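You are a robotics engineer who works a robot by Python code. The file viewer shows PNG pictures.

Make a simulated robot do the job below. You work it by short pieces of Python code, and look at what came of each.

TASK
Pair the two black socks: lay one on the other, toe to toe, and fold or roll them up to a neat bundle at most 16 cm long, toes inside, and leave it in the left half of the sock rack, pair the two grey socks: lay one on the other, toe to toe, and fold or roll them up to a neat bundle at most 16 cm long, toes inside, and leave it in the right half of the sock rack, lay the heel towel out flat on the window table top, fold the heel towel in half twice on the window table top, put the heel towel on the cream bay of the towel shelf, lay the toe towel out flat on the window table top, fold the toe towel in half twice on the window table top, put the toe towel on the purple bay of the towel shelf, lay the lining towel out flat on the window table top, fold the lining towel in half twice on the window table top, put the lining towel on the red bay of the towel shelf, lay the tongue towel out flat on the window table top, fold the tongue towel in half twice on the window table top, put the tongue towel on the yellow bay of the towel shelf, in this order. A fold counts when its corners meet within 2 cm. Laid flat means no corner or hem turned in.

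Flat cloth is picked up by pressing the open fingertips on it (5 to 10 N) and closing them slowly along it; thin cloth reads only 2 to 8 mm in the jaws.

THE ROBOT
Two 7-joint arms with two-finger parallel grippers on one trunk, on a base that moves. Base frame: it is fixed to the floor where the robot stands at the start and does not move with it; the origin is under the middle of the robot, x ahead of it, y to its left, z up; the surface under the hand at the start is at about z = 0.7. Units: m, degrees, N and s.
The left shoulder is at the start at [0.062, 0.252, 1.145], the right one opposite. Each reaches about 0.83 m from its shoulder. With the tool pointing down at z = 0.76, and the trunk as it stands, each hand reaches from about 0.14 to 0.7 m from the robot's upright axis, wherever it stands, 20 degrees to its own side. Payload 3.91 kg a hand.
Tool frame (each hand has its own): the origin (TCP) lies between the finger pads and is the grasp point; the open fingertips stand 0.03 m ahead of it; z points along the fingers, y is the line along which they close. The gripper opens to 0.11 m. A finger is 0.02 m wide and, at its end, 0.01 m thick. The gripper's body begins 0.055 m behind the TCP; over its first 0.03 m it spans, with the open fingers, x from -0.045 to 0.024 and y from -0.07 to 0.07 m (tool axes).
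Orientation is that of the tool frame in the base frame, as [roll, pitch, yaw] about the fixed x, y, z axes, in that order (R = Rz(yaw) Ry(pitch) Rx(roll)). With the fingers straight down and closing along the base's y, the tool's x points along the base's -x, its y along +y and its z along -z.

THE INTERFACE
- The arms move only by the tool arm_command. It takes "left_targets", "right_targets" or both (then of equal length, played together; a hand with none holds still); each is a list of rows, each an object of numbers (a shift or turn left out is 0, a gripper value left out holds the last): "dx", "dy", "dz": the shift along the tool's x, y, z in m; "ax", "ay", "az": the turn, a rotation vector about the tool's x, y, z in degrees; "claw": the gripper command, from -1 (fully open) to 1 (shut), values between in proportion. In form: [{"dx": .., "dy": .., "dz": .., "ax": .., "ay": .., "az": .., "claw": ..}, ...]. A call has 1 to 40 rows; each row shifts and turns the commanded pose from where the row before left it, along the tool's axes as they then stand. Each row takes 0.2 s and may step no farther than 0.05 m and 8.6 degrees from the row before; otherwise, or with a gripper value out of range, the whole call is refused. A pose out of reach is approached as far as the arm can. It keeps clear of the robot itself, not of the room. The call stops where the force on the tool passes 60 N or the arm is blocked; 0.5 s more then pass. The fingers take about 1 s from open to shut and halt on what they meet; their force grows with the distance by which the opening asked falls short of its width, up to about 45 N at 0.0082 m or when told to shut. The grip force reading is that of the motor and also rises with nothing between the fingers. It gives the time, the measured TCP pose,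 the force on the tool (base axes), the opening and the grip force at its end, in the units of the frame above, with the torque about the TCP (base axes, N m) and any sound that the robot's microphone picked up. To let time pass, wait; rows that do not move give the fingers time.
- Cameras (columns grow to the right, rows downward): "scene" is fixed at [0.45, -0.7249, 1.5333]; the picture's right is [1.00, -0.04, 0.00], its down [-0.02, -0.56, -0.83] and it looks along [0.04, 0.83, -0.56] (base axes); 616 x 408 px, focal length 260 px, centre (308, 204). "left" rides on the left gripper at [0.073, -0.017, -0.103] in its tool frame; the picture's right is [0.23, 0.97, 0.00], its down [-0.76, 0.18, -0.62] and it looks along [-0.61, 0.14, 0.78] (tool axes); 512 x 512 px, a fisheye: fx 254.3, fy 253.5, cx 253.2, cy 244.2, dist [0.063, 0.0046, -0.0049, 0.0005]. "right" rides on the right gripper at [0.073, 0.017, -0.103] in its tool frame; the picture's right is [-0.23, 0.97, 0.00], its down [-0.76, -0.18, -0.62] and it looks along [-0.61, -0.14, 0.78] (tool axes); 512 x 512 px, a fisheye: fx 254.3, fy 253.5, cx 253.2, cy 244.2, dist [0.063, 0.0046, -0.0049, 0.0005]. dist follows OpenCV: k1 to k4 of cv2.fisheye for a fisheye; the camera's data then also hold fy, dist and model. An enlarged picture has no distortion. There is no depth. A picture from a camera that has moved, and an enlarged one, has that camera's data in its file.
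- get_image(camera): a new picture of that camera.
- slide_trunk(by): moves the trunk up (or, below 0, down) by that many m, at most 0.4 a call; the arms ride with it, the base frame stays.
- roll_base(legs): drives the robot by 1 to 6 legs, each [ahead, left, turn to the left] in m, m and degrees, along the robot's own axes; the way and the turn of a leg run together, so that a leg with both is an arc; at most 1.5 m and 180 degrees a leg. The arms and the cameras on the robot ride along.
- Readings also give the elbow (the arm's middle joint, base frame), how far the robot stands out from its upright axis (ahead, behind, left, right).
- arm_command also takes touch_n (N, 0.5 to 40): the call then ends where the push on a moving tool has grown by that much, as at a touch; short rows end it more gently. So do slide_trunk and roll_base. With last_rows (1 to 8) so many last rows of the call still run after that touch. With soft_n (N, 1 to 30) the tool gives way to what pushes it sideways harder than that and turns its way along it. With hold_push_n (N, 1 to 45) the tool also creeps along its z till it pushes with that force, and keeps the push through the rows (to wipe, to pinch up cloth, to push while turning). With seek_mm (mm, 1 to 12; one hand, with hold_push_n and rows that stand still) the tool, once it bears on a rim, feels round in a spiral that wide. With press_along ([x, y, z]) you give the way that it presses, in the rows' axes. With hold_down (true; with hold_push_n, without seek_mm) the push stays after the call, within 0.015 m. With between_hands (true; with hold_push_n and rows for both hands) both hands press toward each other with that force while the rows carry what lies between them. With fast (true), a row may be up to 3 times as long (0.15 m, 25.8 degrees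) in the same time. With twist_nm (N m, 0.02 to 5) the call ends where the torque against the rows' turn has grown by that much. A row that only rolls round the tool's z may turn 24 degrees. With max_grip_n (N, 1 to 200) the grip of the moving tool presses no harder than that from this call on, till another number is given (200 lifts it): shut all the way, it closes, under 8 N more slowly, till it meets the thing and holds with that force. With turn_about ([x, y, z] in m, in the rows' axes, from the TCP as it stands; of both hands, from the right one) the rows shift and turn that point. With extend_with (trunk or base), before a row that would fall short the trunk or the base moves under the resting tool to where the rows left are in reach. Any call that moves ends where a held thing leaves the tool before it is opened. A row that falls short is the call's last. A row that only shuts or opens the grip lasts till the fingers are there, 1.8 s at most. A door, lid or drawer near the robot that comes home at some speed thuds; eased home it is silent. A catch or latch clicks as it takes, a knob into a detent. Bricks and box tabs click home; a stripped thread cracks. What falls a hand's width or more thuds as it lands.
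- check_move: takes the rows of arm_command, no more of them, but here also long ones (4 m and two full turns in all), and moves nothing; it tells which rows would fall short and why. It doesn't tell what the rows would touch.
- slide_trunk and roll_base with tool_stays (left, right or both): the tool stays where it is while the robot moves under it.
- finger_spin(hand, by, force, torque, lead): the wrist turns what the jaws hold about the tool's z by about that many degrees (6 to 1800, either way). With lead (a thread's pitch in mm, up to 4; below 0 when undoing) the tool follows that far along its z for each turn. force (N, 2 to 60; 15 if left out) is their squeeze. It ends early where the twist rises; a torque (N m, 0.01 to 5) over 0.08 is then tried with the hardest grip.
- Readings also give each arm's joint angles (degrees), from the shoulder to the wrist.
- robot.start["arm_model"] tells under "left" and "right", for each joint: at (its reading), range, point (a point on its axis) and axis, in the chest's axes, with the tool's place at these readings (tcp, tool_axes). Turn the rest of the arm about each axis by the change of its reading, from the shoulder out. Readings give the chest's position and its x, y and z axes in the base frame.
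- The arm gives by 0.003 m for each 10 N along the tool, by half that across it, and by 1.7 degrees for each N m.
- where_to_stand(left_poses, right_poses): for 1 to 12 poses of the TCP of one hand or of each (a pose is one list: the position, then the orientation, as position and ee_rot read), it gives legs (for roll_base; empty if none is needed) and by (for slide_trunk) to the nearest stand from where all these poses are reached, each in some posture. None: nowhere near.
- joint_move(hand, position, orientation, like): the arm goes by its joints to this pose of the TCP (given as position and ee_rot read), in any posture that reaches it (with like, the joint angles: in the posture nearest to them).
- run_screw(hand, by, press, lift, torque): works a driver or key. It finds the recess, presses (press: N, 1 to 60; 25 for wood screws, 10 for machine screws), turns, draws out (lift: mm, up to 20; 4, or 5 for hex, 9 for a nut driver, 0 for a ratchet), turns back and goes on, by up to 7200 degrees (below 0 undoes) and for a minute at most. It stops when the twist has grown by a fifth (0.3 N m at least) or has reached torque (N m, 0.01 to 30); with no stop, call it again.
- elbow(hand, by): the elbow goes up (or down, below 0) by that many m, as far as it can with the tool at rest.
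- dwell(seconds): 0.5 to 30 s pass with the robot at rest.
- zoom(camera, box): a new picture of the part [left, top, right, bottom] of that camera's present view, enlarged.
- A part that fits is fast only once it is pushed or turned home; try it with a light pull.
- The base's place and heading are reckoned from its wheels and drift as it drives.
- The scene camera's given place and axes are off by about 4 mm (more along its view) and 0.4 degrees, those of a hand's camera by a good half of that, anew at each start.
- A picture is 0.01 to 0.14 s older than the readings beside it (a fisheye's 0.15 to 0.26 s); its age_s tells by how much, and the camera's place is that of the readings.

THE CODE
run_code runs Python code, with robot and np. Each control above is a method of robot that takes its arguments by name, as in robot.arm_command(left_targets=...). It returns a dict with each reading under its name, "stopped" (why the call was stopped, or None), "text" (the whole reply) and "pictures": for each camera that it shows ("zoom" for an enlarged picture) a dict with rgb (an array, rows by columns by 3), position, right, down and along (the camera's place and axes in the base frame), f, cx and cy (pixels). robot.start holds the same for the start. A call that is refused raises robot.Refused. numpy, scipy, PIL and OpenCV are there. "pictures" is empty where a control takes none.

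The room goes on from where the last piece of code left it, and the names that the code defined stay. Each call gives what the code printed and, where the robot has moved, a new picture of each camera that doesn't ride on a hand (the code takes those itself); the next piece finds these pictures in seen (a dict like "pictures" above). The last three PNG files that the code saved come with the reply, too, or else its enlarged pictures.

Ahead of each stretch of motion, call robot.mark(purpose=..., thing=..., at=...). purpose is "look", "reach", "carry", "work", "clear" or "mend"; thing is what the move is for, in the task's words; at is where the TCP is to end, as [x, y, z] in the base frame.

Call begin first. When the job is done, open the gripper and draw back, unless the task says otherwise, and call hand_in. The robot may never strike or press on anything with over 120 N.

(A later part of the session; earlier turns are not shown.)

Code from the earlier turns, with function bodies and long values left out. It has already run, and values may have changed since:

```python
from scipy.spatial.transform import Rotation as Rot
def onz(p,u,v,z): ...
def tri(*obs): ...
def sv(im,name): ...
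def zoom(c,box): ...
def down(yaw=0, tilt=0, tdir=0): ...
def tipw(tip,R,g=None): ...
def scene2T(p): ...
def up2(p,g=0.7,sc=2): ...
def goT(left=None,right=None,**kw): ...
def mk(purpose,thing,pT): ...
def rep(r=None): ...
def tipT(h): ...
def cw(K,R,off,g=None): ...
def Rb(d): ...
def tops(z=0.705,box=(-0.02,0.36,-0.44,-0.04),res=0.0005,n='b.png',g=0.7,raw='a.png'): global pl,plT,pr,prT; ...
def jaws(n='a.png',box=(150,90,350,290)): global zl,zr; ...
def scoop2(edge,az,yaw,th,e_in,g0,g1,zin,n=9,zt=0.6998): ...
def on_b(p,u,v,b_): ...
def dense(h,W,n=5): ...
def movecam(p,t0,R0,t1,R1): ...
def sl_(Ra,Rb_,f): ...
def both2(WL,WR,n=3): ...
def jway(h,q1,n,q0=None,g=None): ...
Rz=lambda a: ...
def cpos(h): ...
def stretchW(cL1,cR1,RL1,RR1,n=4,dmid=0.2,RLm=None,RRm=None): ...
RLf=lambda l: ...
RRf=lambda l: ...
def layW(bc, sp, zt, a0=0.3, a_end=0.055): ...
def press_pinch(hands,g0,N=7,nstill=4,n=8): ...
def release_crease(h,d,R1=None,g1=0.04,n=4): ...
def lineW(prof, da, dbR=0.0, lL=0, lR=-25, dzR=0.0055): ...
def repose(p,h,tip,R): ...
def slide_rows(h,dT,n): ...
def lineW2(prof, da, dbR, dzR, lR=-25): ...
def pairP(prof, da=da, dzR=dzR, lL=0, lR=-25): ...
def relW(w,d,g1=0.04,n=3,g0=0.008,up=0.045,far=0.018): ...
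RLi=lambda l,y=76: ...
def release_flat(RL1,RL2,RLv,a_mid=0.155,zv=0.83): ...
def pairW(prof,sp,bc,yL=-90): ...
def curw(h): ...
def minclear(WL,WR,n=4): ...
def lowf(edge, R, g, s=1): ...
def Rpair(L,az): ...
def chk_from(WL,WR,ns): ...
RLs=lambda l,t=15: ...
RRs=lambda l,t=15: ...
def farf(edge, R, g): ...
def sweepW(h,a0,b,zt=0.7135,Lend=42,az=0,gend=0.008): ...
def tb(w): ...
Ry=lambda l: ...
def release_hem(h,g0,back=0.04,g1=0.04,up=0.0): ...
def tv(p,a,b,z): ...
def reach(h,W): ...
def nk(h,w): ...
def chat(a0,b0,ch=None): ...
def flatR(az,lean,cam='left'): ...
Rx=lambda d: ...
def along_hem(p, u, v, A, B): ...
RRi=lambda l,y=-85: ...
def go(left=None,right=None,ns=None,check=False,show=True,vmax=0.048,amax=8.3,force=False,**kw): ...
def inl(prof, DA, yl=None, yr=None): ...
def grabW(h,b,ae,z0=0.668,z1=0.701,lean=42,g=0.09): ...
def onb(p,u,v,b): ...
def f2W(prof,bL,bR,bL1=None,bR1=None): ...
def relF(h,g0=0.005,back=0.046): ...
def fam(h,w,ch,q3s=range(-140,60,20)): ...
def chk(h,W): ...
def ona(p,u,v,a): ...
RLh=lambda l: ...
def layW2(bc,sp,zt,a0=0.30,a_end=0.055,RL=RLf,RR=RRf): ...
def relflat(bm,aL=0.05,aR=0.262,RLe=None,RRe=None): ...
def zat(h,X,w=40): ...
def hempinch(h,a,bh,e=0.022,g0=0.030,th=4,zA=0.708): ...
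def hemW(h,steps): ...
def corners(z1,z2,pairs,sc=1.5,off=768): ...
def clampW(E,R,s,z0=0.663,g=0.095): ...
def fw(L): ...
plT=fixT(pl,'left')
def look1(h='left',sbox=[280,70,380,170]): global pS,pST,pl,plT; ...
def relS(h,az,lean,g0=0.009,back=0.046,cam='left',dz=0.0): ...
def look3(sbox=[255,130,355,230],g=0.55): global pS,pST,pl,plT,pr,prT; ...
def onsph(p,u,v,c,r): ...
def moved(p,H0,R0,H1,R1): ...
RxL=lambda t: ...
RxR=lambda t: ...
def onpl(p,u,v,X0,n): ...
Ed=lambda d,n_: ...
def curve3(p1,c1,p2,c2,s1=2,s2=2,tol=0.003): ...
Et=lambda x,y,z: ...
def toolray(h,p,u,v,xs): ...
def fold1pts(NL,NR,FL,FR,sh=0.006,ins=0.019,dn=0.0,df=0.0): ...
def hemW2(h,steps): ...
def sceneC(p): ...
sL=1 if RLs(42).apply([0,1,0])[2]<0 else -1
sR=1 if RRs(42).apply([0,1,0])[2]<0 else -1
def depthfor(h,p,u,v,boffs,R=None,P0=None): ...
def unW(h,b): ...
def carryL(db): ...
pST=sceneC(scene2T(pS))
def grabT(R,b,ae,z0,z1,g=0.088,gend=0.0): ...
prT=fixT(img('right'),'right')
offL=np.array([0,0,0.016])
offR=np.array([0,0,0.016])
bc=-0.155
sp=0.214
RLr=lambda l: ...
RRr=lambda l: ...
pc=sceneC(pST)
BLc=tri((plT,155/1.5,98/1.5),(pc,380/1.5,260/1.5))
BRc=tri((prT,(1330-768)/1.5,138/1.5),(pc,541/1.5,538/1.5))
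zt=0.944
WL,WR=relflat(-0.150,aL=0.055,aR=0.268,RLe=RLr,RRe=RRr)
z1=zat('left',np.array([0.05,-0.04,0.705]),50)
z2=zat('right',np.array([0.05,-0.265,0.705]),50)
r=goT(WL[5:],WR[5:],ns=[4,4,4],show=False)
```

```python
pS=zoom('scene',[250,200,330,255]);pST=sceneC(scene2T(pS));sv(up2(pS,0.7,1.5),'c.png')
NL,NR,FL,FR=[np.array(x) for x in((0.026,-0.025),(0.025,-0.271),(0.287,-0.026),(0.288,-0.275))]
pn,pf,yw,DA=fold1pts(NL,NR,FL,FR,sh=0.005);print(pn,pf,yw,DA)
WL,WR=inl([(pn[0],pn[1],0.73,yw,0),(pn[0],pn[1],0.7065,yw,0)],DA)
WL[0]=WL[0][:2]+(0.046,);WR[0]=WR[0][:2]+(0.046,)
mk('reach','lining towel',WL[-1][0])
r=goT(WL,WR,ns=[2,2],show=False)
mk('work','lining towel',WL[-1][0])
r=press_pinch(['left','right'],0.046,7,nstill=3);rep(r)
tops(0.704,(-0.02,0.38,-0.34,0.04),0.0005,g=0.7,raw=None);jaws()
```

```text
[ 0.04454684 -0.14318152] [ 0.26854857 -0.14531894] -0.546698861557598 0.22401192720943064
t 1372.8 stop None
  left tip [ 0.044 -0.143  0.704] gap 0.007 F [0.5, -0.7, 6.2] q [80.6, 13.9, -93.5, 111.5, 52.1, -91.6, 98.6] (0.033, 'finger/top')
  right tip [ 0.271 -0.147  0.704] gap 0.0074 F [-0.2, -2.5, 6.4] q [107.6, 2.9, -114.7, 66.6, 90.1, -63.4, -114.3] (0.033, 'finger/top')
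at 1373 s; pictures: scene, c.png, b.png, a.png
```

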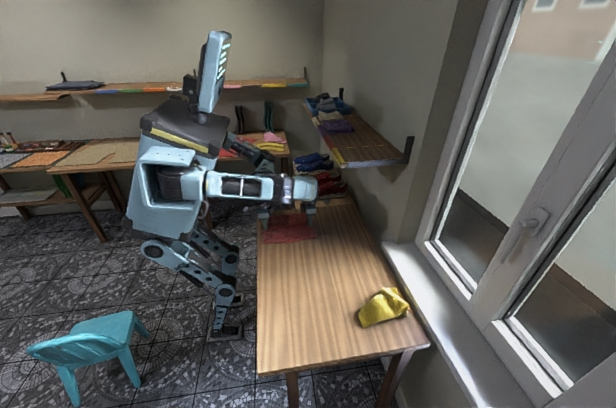

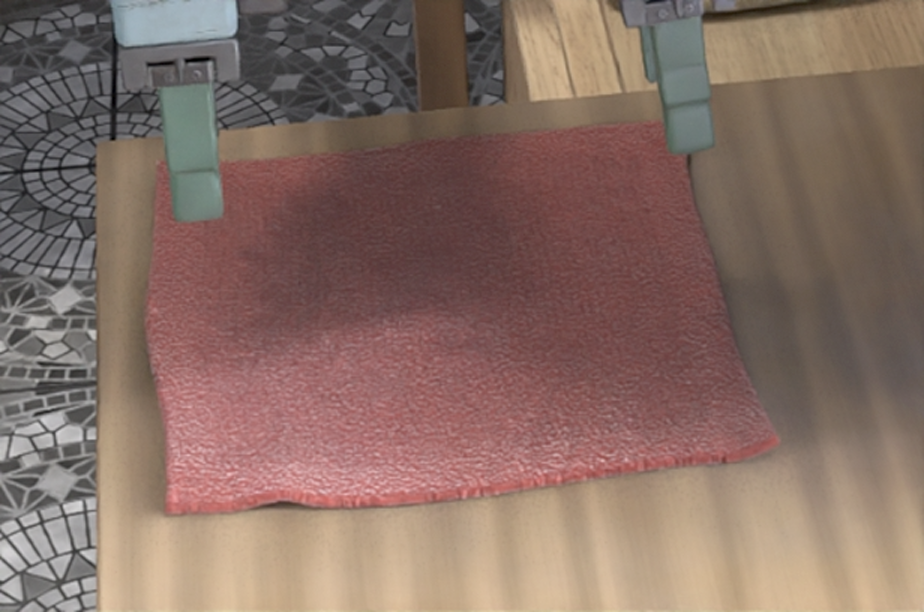

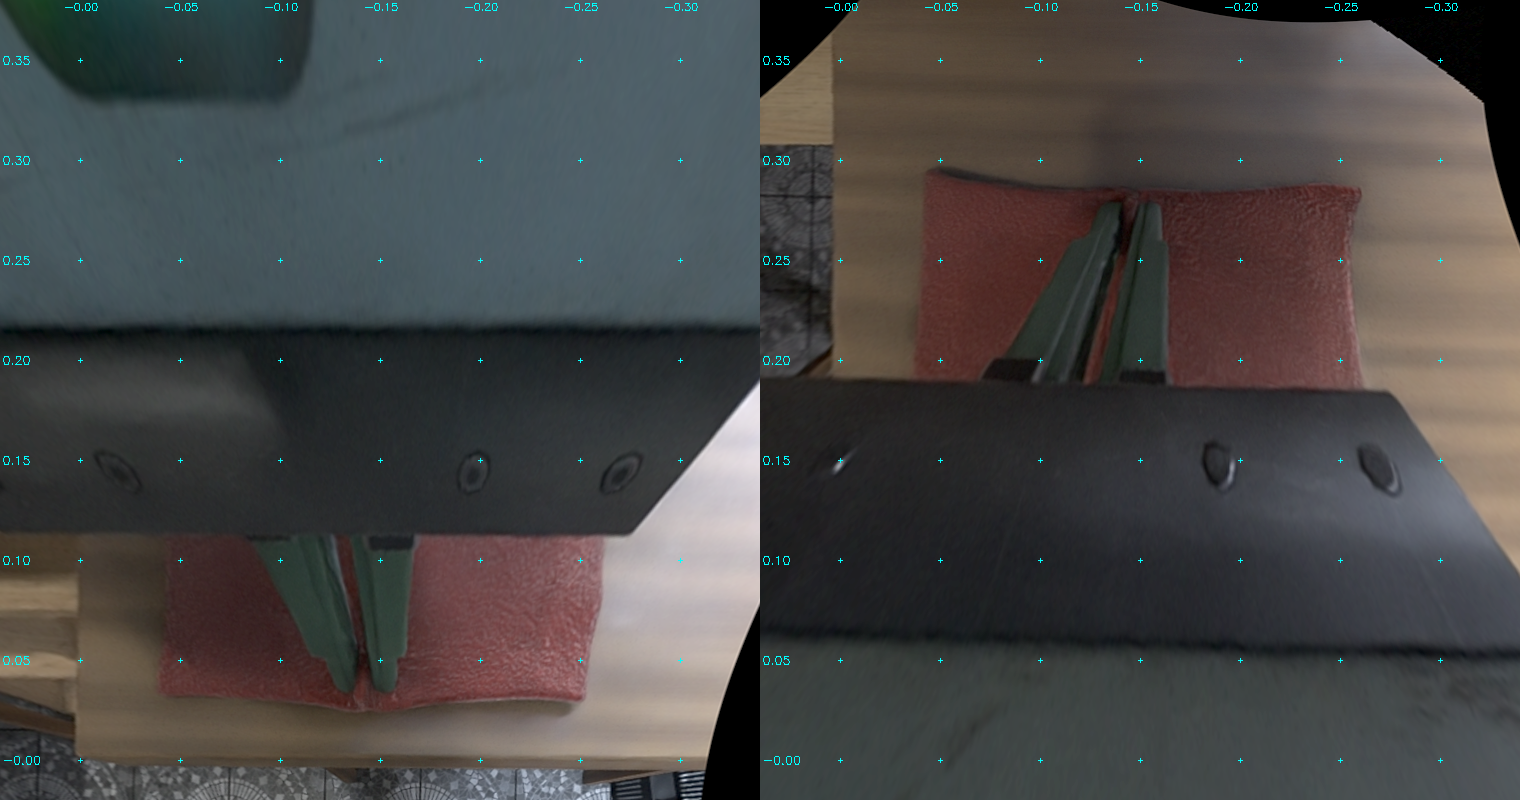

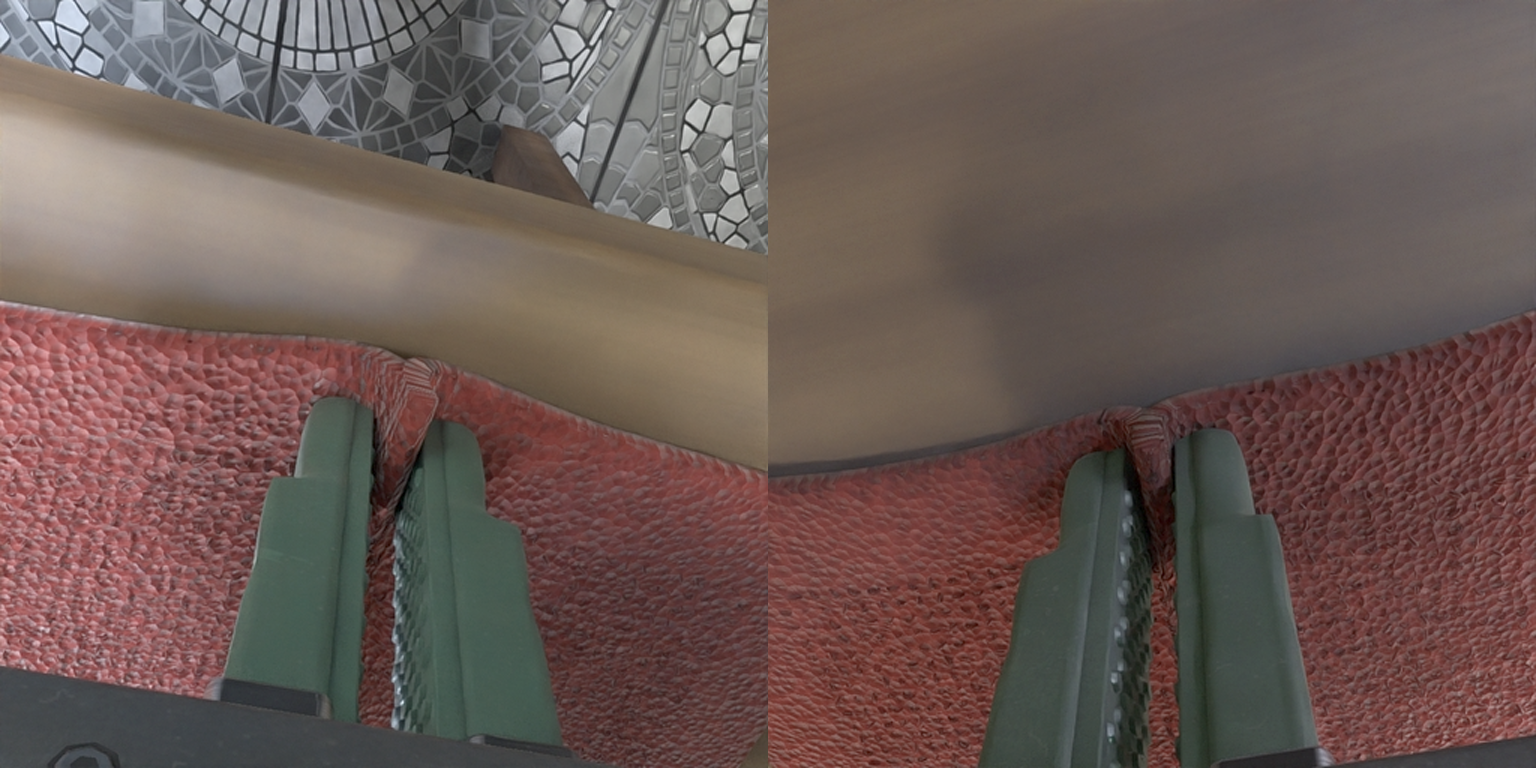

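```python
DA=float(np.linalg.norm((tipT('right')-tipT('left'))[:2]))-0.001
WL,WR=inl([(0.044,-0.143,0.745,yw,0),(0.042,-0.12,0.80,yw,6),(0.033,-0.088,0.842,0,15),(0.026,-0.052,0.846,0,22)],DA)
goT(WL,WR,ns=[2,2,2,2],check=True)
r=goT(WL,WR,ns=[2,2,2,2],show=False);rep(r)
look3([245,175,325,245],g=0.7)
```

```text
[2, 2, 2, 2] every row is in reach
t 1375.1 stop None
  left tip [ 0.026 -0.051  0.842] gap 0.0038 F [1.1, 0.3, -0.8] q [114.9, 10.4, -104.7, 124.9, 89.5, -98.8, 116.6] (0.148, 'elbow/shelf')
  right tip [ 0.249 -0.051  0.843] gap 0.0037 F [-0.1, 0.3, 0.5] q [114.7, 8.6, -101.3, 81.5, 97.2, -57.1, -110.6] (0.052, 'fore/shelf')
at 1376 s; pictures: scene, a.png, b.png
```

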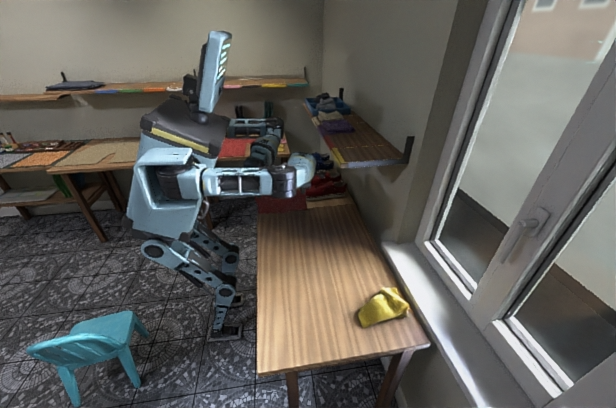

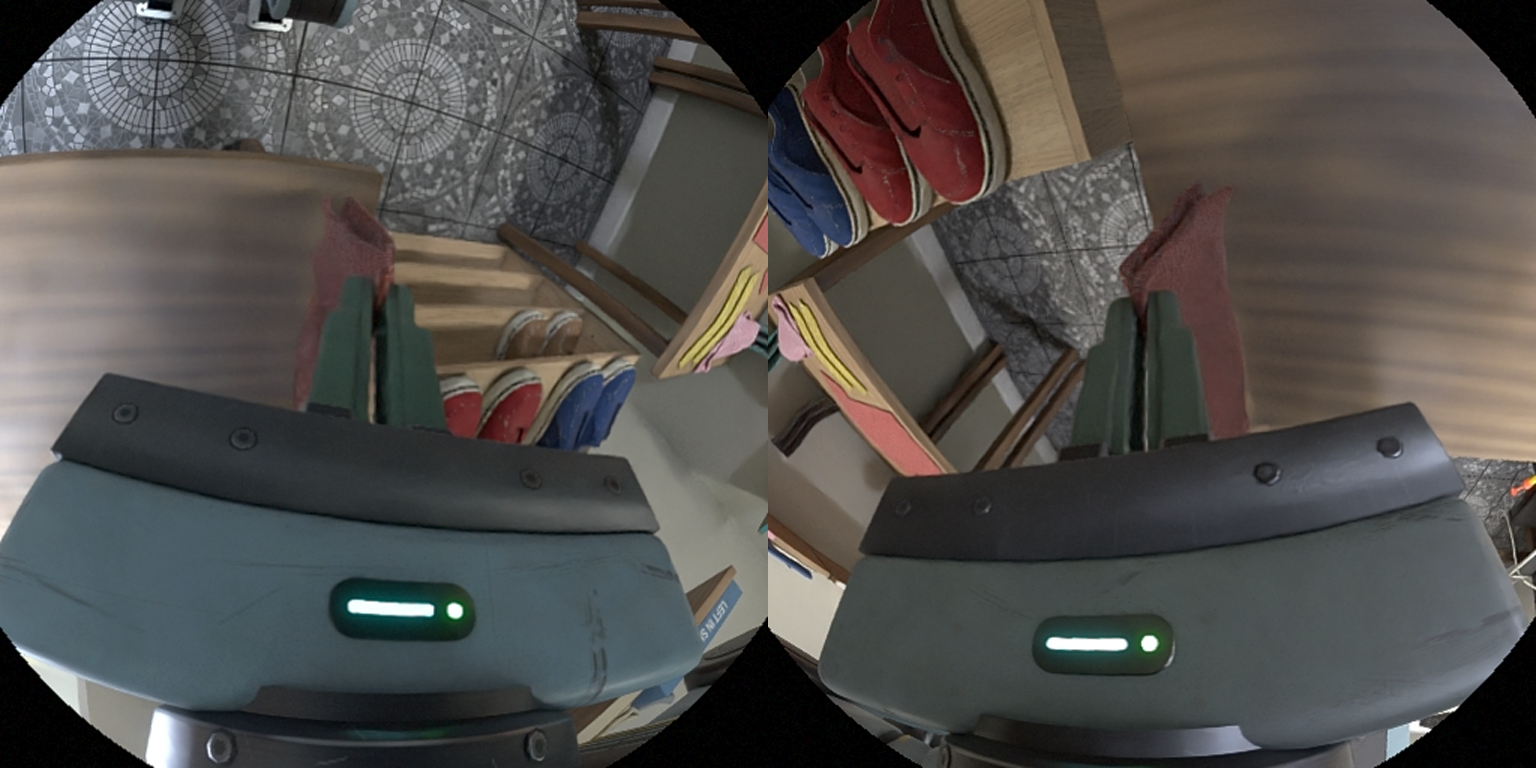

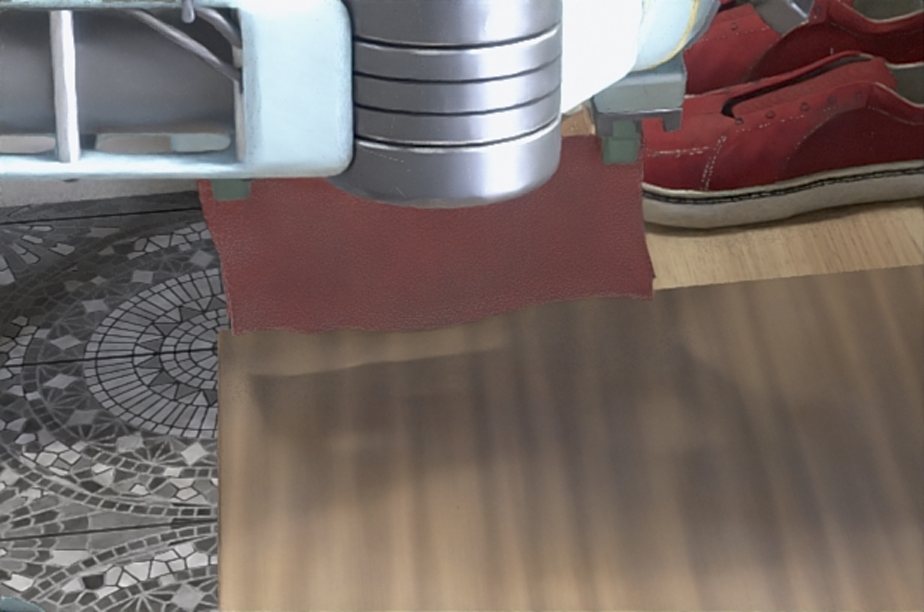

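```python
pc=sceneC(pST)
print(tri((plT,329/1.5,198/1.5),(pc,233/1.5,333/1.5)),tri((prT,(1232-768)/1.5,187/1.5),(pc,653/1.5,298/1.5)),tri((prT,(1198-768)/1.5,181/1.5),(pc,656/1.5,277/1.5)))
WL,WR=inl([(0.026,-0.055,0.836,0,25),(0.026,-0.081,0.816,0,27),(0.026,-0.136,0.777,0,28),(0.026,-0.176,0.736,0,28),(0.026,-0.188,0.716,0,28)],DA)
goT(WL,WR,ns=[2,2,3,3,2],check=True)
```

```text
(array([ 0.0154, -0.0432,  0.7338]), [0.0014, 0.0014]) (array([ 0.2682, -0.067 ,  0.7458]), [0.0025, 0.0025]) (array([ 0.2734, -0.0486,  0.7477]), [0.003, 0.003])
[2, 2, 3, 3, 2] every row is in reach
at 1377 s; pictures: scene
```

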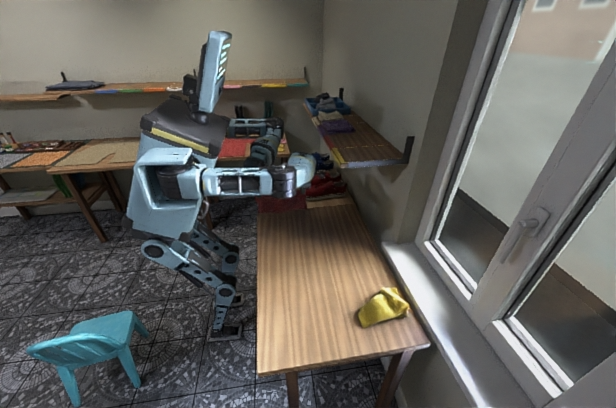

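```python
WL,WR=inl([(0.026,-0.052,0.822,0,25),(0.026,-0.072,0.808,0,26),(0.026,-0.106,0.795,0,27),(0.026,-0.148,0.770,0,28),(0.026,-0.180,0.734,0,28),(0.026,-0.190,0.716,0,28)],DA)
mk('work','lining towel',WL[-1][0])
r=goT(WL,WR,ns=[2,1,2,2,2,2],show=False);rep(r)
tops(0.706,(-0.04,0.32,-0.26,-0.02),0.0004,g=0.7)
```

```text
t 1379.5 stop None
  left tip [ 0.027 -0.189  0.716] gap 0.0038 F [0.0, -0.1, 0.0] q [99.4, -17.8, -114.7, 83.8, 82.6, -96.6, 108.4] (0.033, 'finger/top')
  right tip [ 0.254 -0.191  0.716] gap 0.0037 F [-0.6, 0.3, 0.0] q [100.0, 28.6, -103.3, 84.1, 96.6, -44.6, -132.7] (0.03, 'finger/top')
at 1380 s; pictures: scene, b.png, a.png
```

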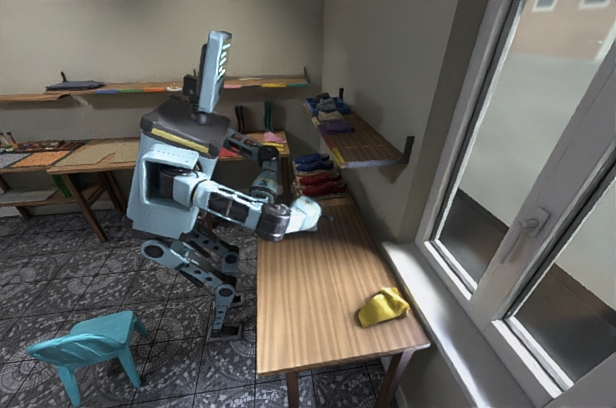

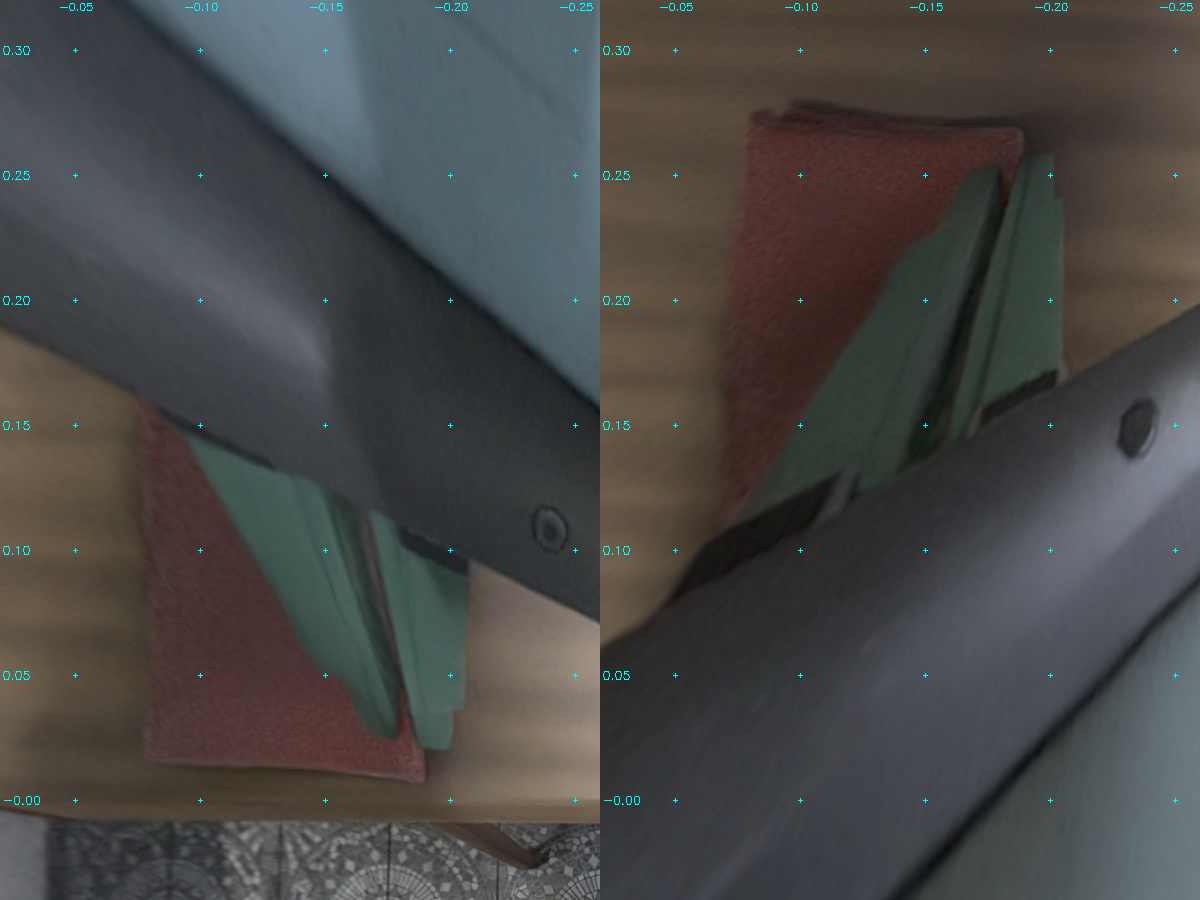

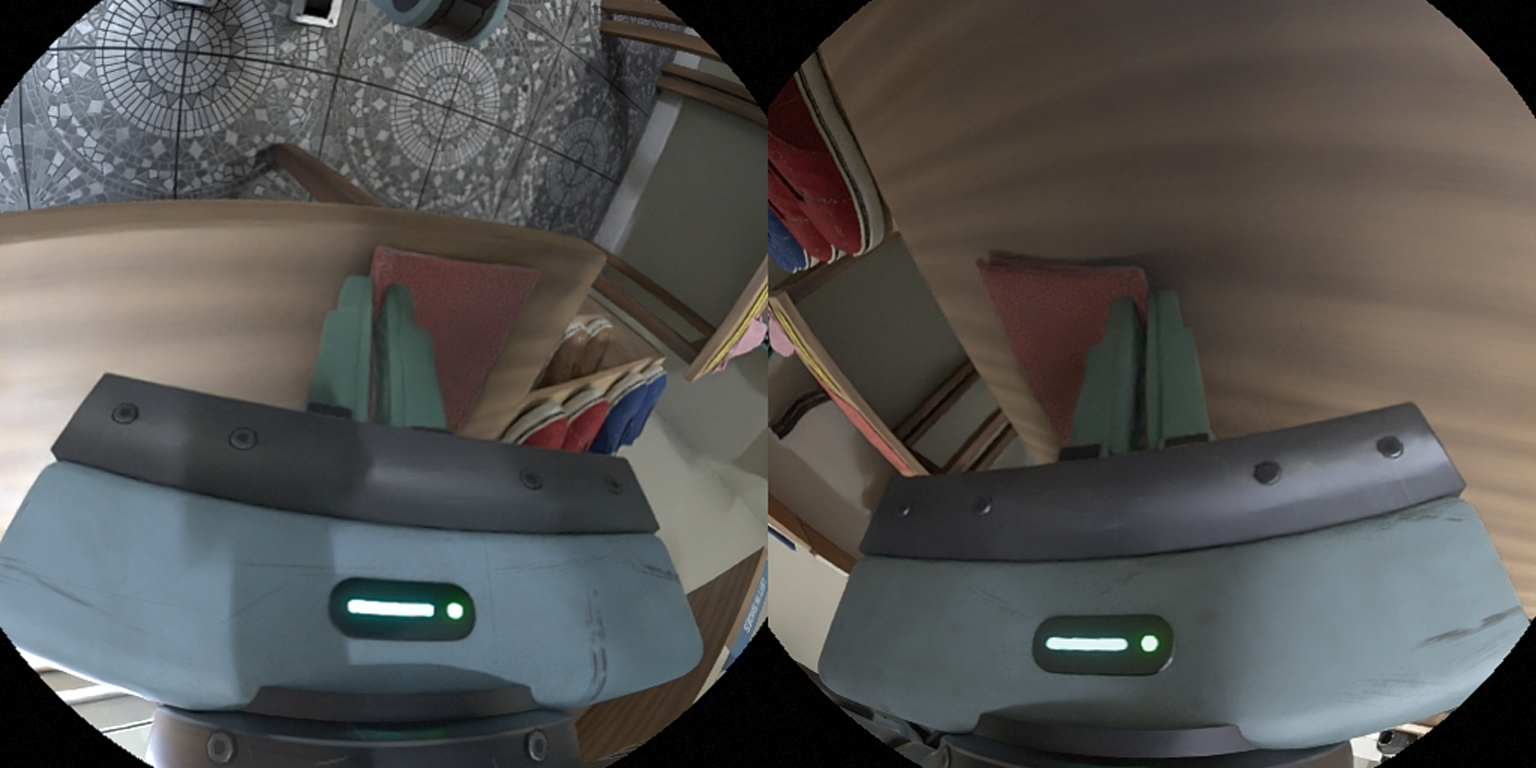

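```python
z1=zat('left',np.array([0.02,-0.088,0.705]),32);z2=zat('right',np.array([0.27,-0.088,0.705]),32)
sv(np.hstack([up2(z1,0.6,1.5),up2(z2,0.6,1.5)]),'a.png')
```

```text
at 1380 s; pictures: a.png
```

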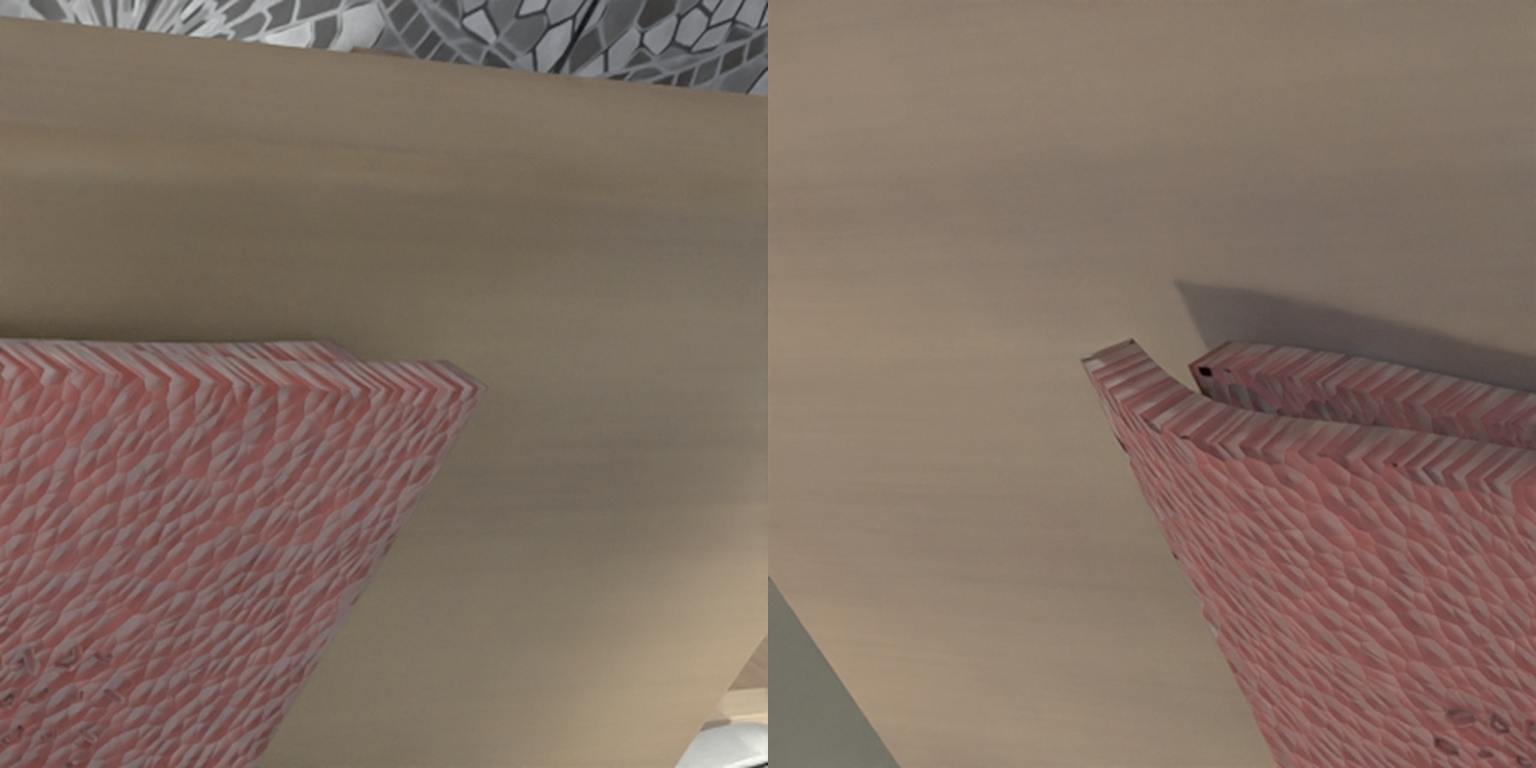

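```python
print('near bot',onz(z1,325/1.5,341/1.5,0.7005).round(4),'top',onz(z1,447/1.5,361/1.5,0.7045).round(4))
print('far bot',onz(z2,(1230-768)/1.5,343/1.5,0.7005).round(4),'top',onz(z2,(1133-768)/1.5,340/1.5,0.7035).round(4))
WL=relW(curw('left'),(0,-1,0),g0=0.005);WR=relW(curw('right'),(0,-1,0),g0=0.005)
mk('clear','lining towel',WL[-1][0])
r=goT(WL,WR,ns=[1,1,1,2],show=False);rep(r)
tops(0.706,(-0.04,0.32,-0.26,-0.02),0.0004,g=0.7)
z1=zat('left',np.array([0.02,-0.088,0.705]),32);z2=zat('right',np.array([0.27,-0.088,0.705]),32)
sv(np.hstack([up2(z1,0.6,1.5),up2(z2,0.6,1.5)]),'c.png')
```

```text
near bot [ 0.0163 -0.0907  0.7005] top [ 0.016  -0.0802  0.7045]
far bot [ 0.2736 -0.0913  0.7005] top [ 0.2754 -0.0837  0.7035]
t 1381.8 stop None
  left tip [ 0.026 -0.209  0.761] gap 0.0405 F [0.3, -0.4, 0.5] q [96.1, -18.1, -104.0, 83.8, 78.5, -108.3, 107.9] (0.078, 'finger/top')
  right tip [ 0.252 -0.211  0.761] gap 0.0401 F [-0.9, -0.3, -0.2] q [104.5, 33.6, -102.0, 90.8, 97.5, -48.2, -130.5] (0.077, 'finger/top')
at 1382 s; pictures: scene, b.png, a.png, c.png
```

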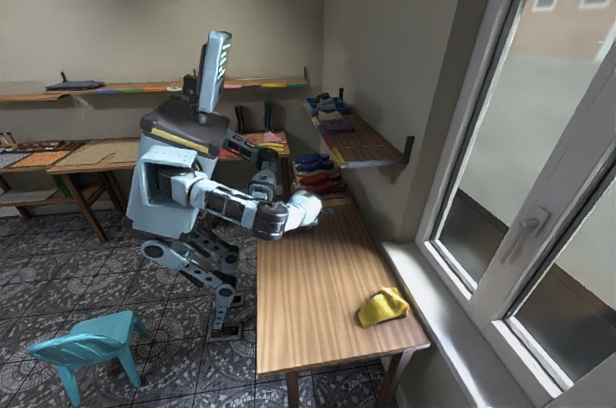

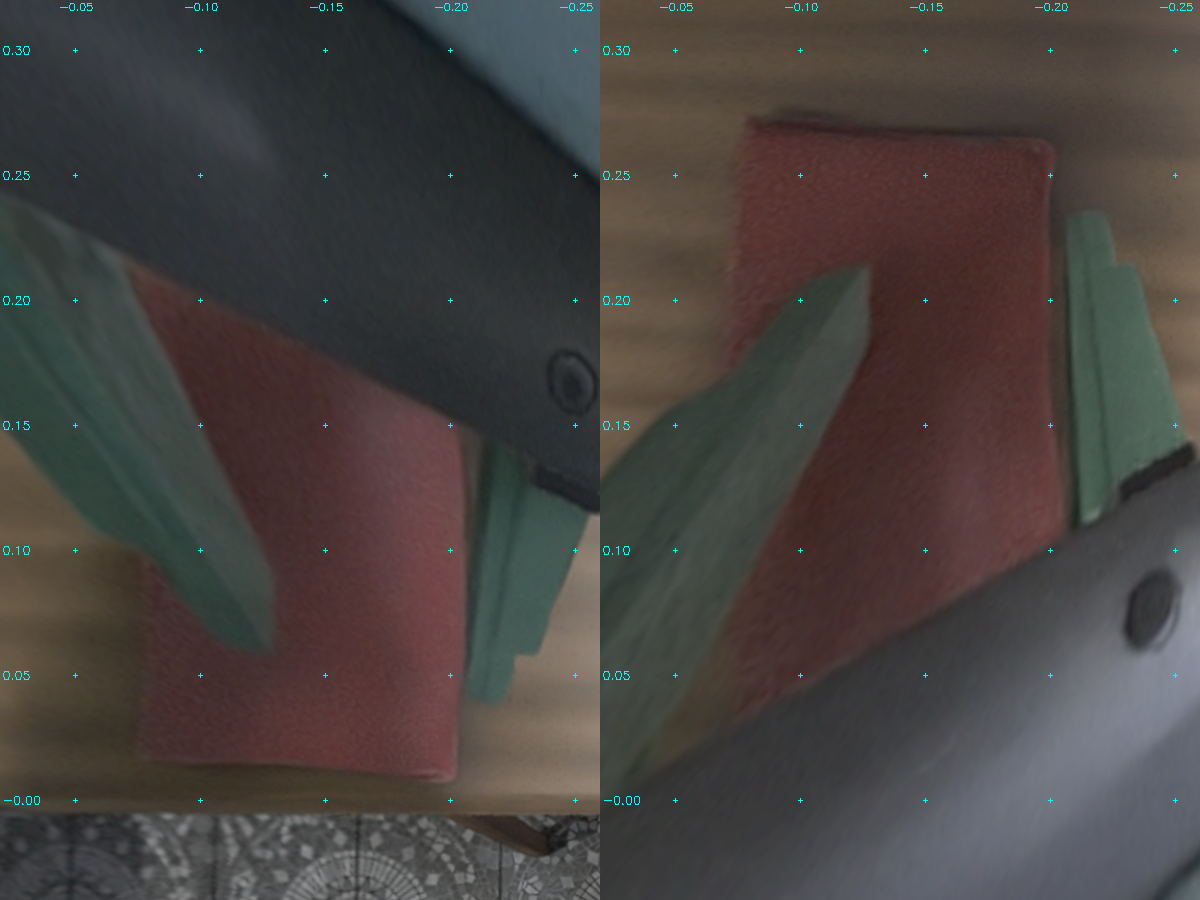

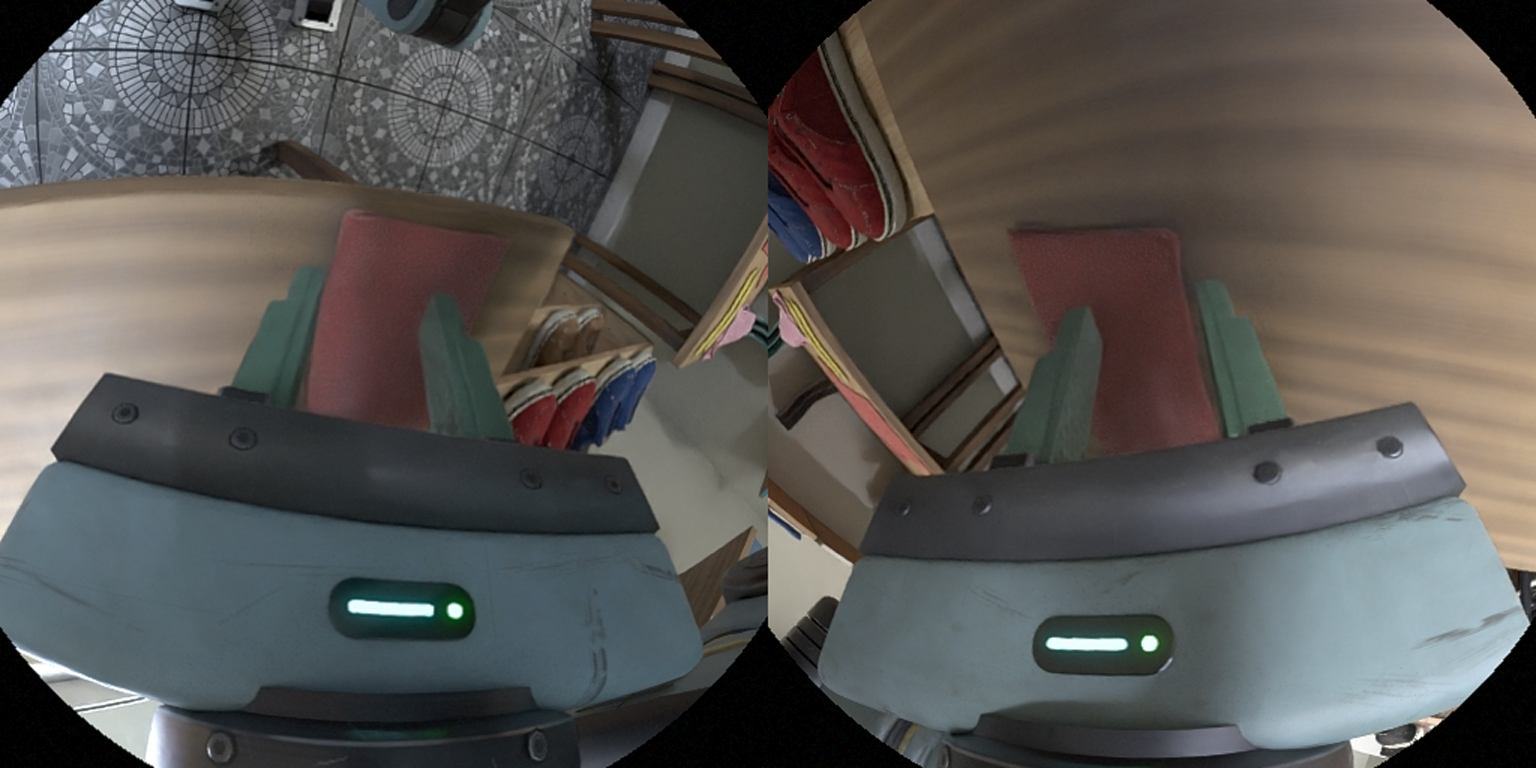

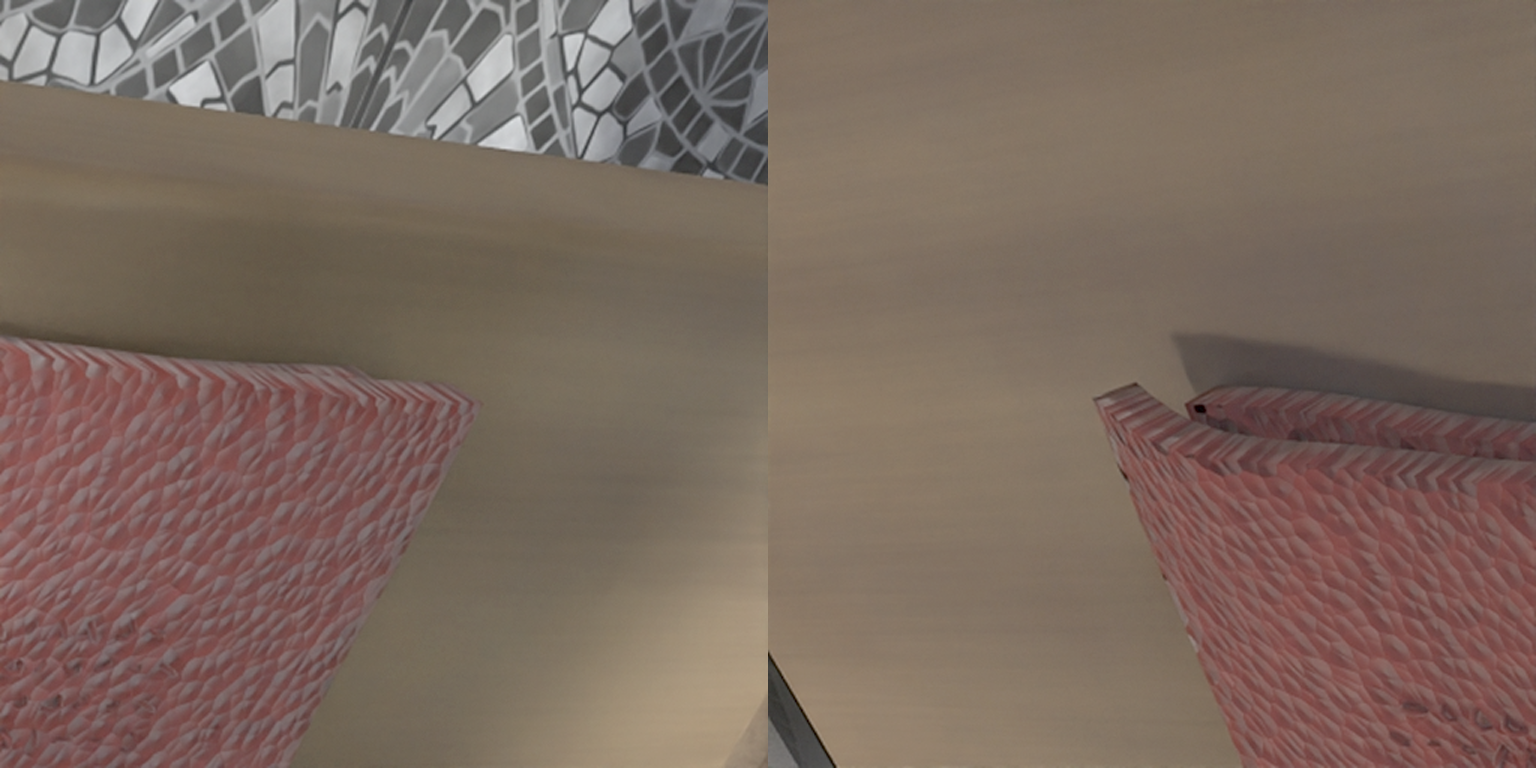

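```python
WR=[tipw((0.215,-0.16,0.742),Rot.from_euler('x',8,degrees=True)*down(178),0.05),tipw((0.20,-0.14,0.7066),down(174)),tipw((0.163,-0.14,0.7066),down(174)),tipw((0.157,-0.143,0.737),down(170))]
WL=[tipw((0.024,-0.17,0.768),Rot.from_euler('x',14,degrees=True)*down(-6),0.05),tipw((0.018,-0.125,0.768),Rb(3)*down(-18,2,-90)),tipw((0.01,-0.085,0.765),Rb(6)*down(-35,13,-90),0.07),tipw((0.002,-0.086,0.762),Rb(12)*down(-50,15,-90),0.08)]
WR2=[tipw((0.115,-0.155,0.772),Rb(7)*down(143,2,90),0.07),tipw((0.02,-0.19,0.76),Rb(20)*down(105,14,90),0.088),lowf((-0.046,-0.185,0.712),RRs(34),0.088,sR)]
WL2=[tipw((-0.008,-0.088,0.758),Rb(20)*down(-72,15,-90),0.088),tipw((-0.012,-0.095,0.748),Rb(27)*down(-83,15,-90)),lowf((-0.046,-0.10,0.712),RLs(34),0.088,sL)]
goT(WL+WL2,WR+WR2,ns=[3,2,3,1,3,4,3],check=True);minclear(WL+WL2,WR+WR2,3)
mk('work','lining towel',WR[2][0])
r=goT(WL,WR,ns=[3,2,3,1],show=False)
mk('reach','lining towel',WR2[-1][0])
r=goT(WL2,WR2,ns=[3,4,3],show=False);rep(r)
z1=zat('left',np.array([-0.01,-0.11,0.695]),64);z2=zat('right',np.array([-0.01,-0.18,0.695]),64)
sv(np.hstack([up2(z1,0.7,1.5),up2(z2,0.7,1.5)]),'a.png')
tops(0.706,(-0.06,0.28,-0.24,-0.02),0.0004,g=0.7,raw='c.png')
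```

```text
[3, 3, 3, 3, 4, 5, 3] every row is in reach
armarm (0.045, 'body', 'body', 20) L (0.064, 'finger/top', 20) R (0.035, 'finger/top', 7) err 0
t 1387.5 stop None
  left tip [-0.009 -0.1    0.738] gap 0.0884 F [-0.2, -0.4, -0.2] q [101.5, 2.8, -138.2, 139.5, 11.9, -97.4, 59.3] (0.065, 'finger/top')
  right tip [-0.008 -0.184  0.736] gap 0.0883 F [0.6, -0.9, 0.6] q [83.5, 22.1, -124.5, 140.8, -1.5, -97.5, 31.7] (0.064, 'finger/top')
at 1387 s; pictures: scene, a.png, b.png, c.png
```

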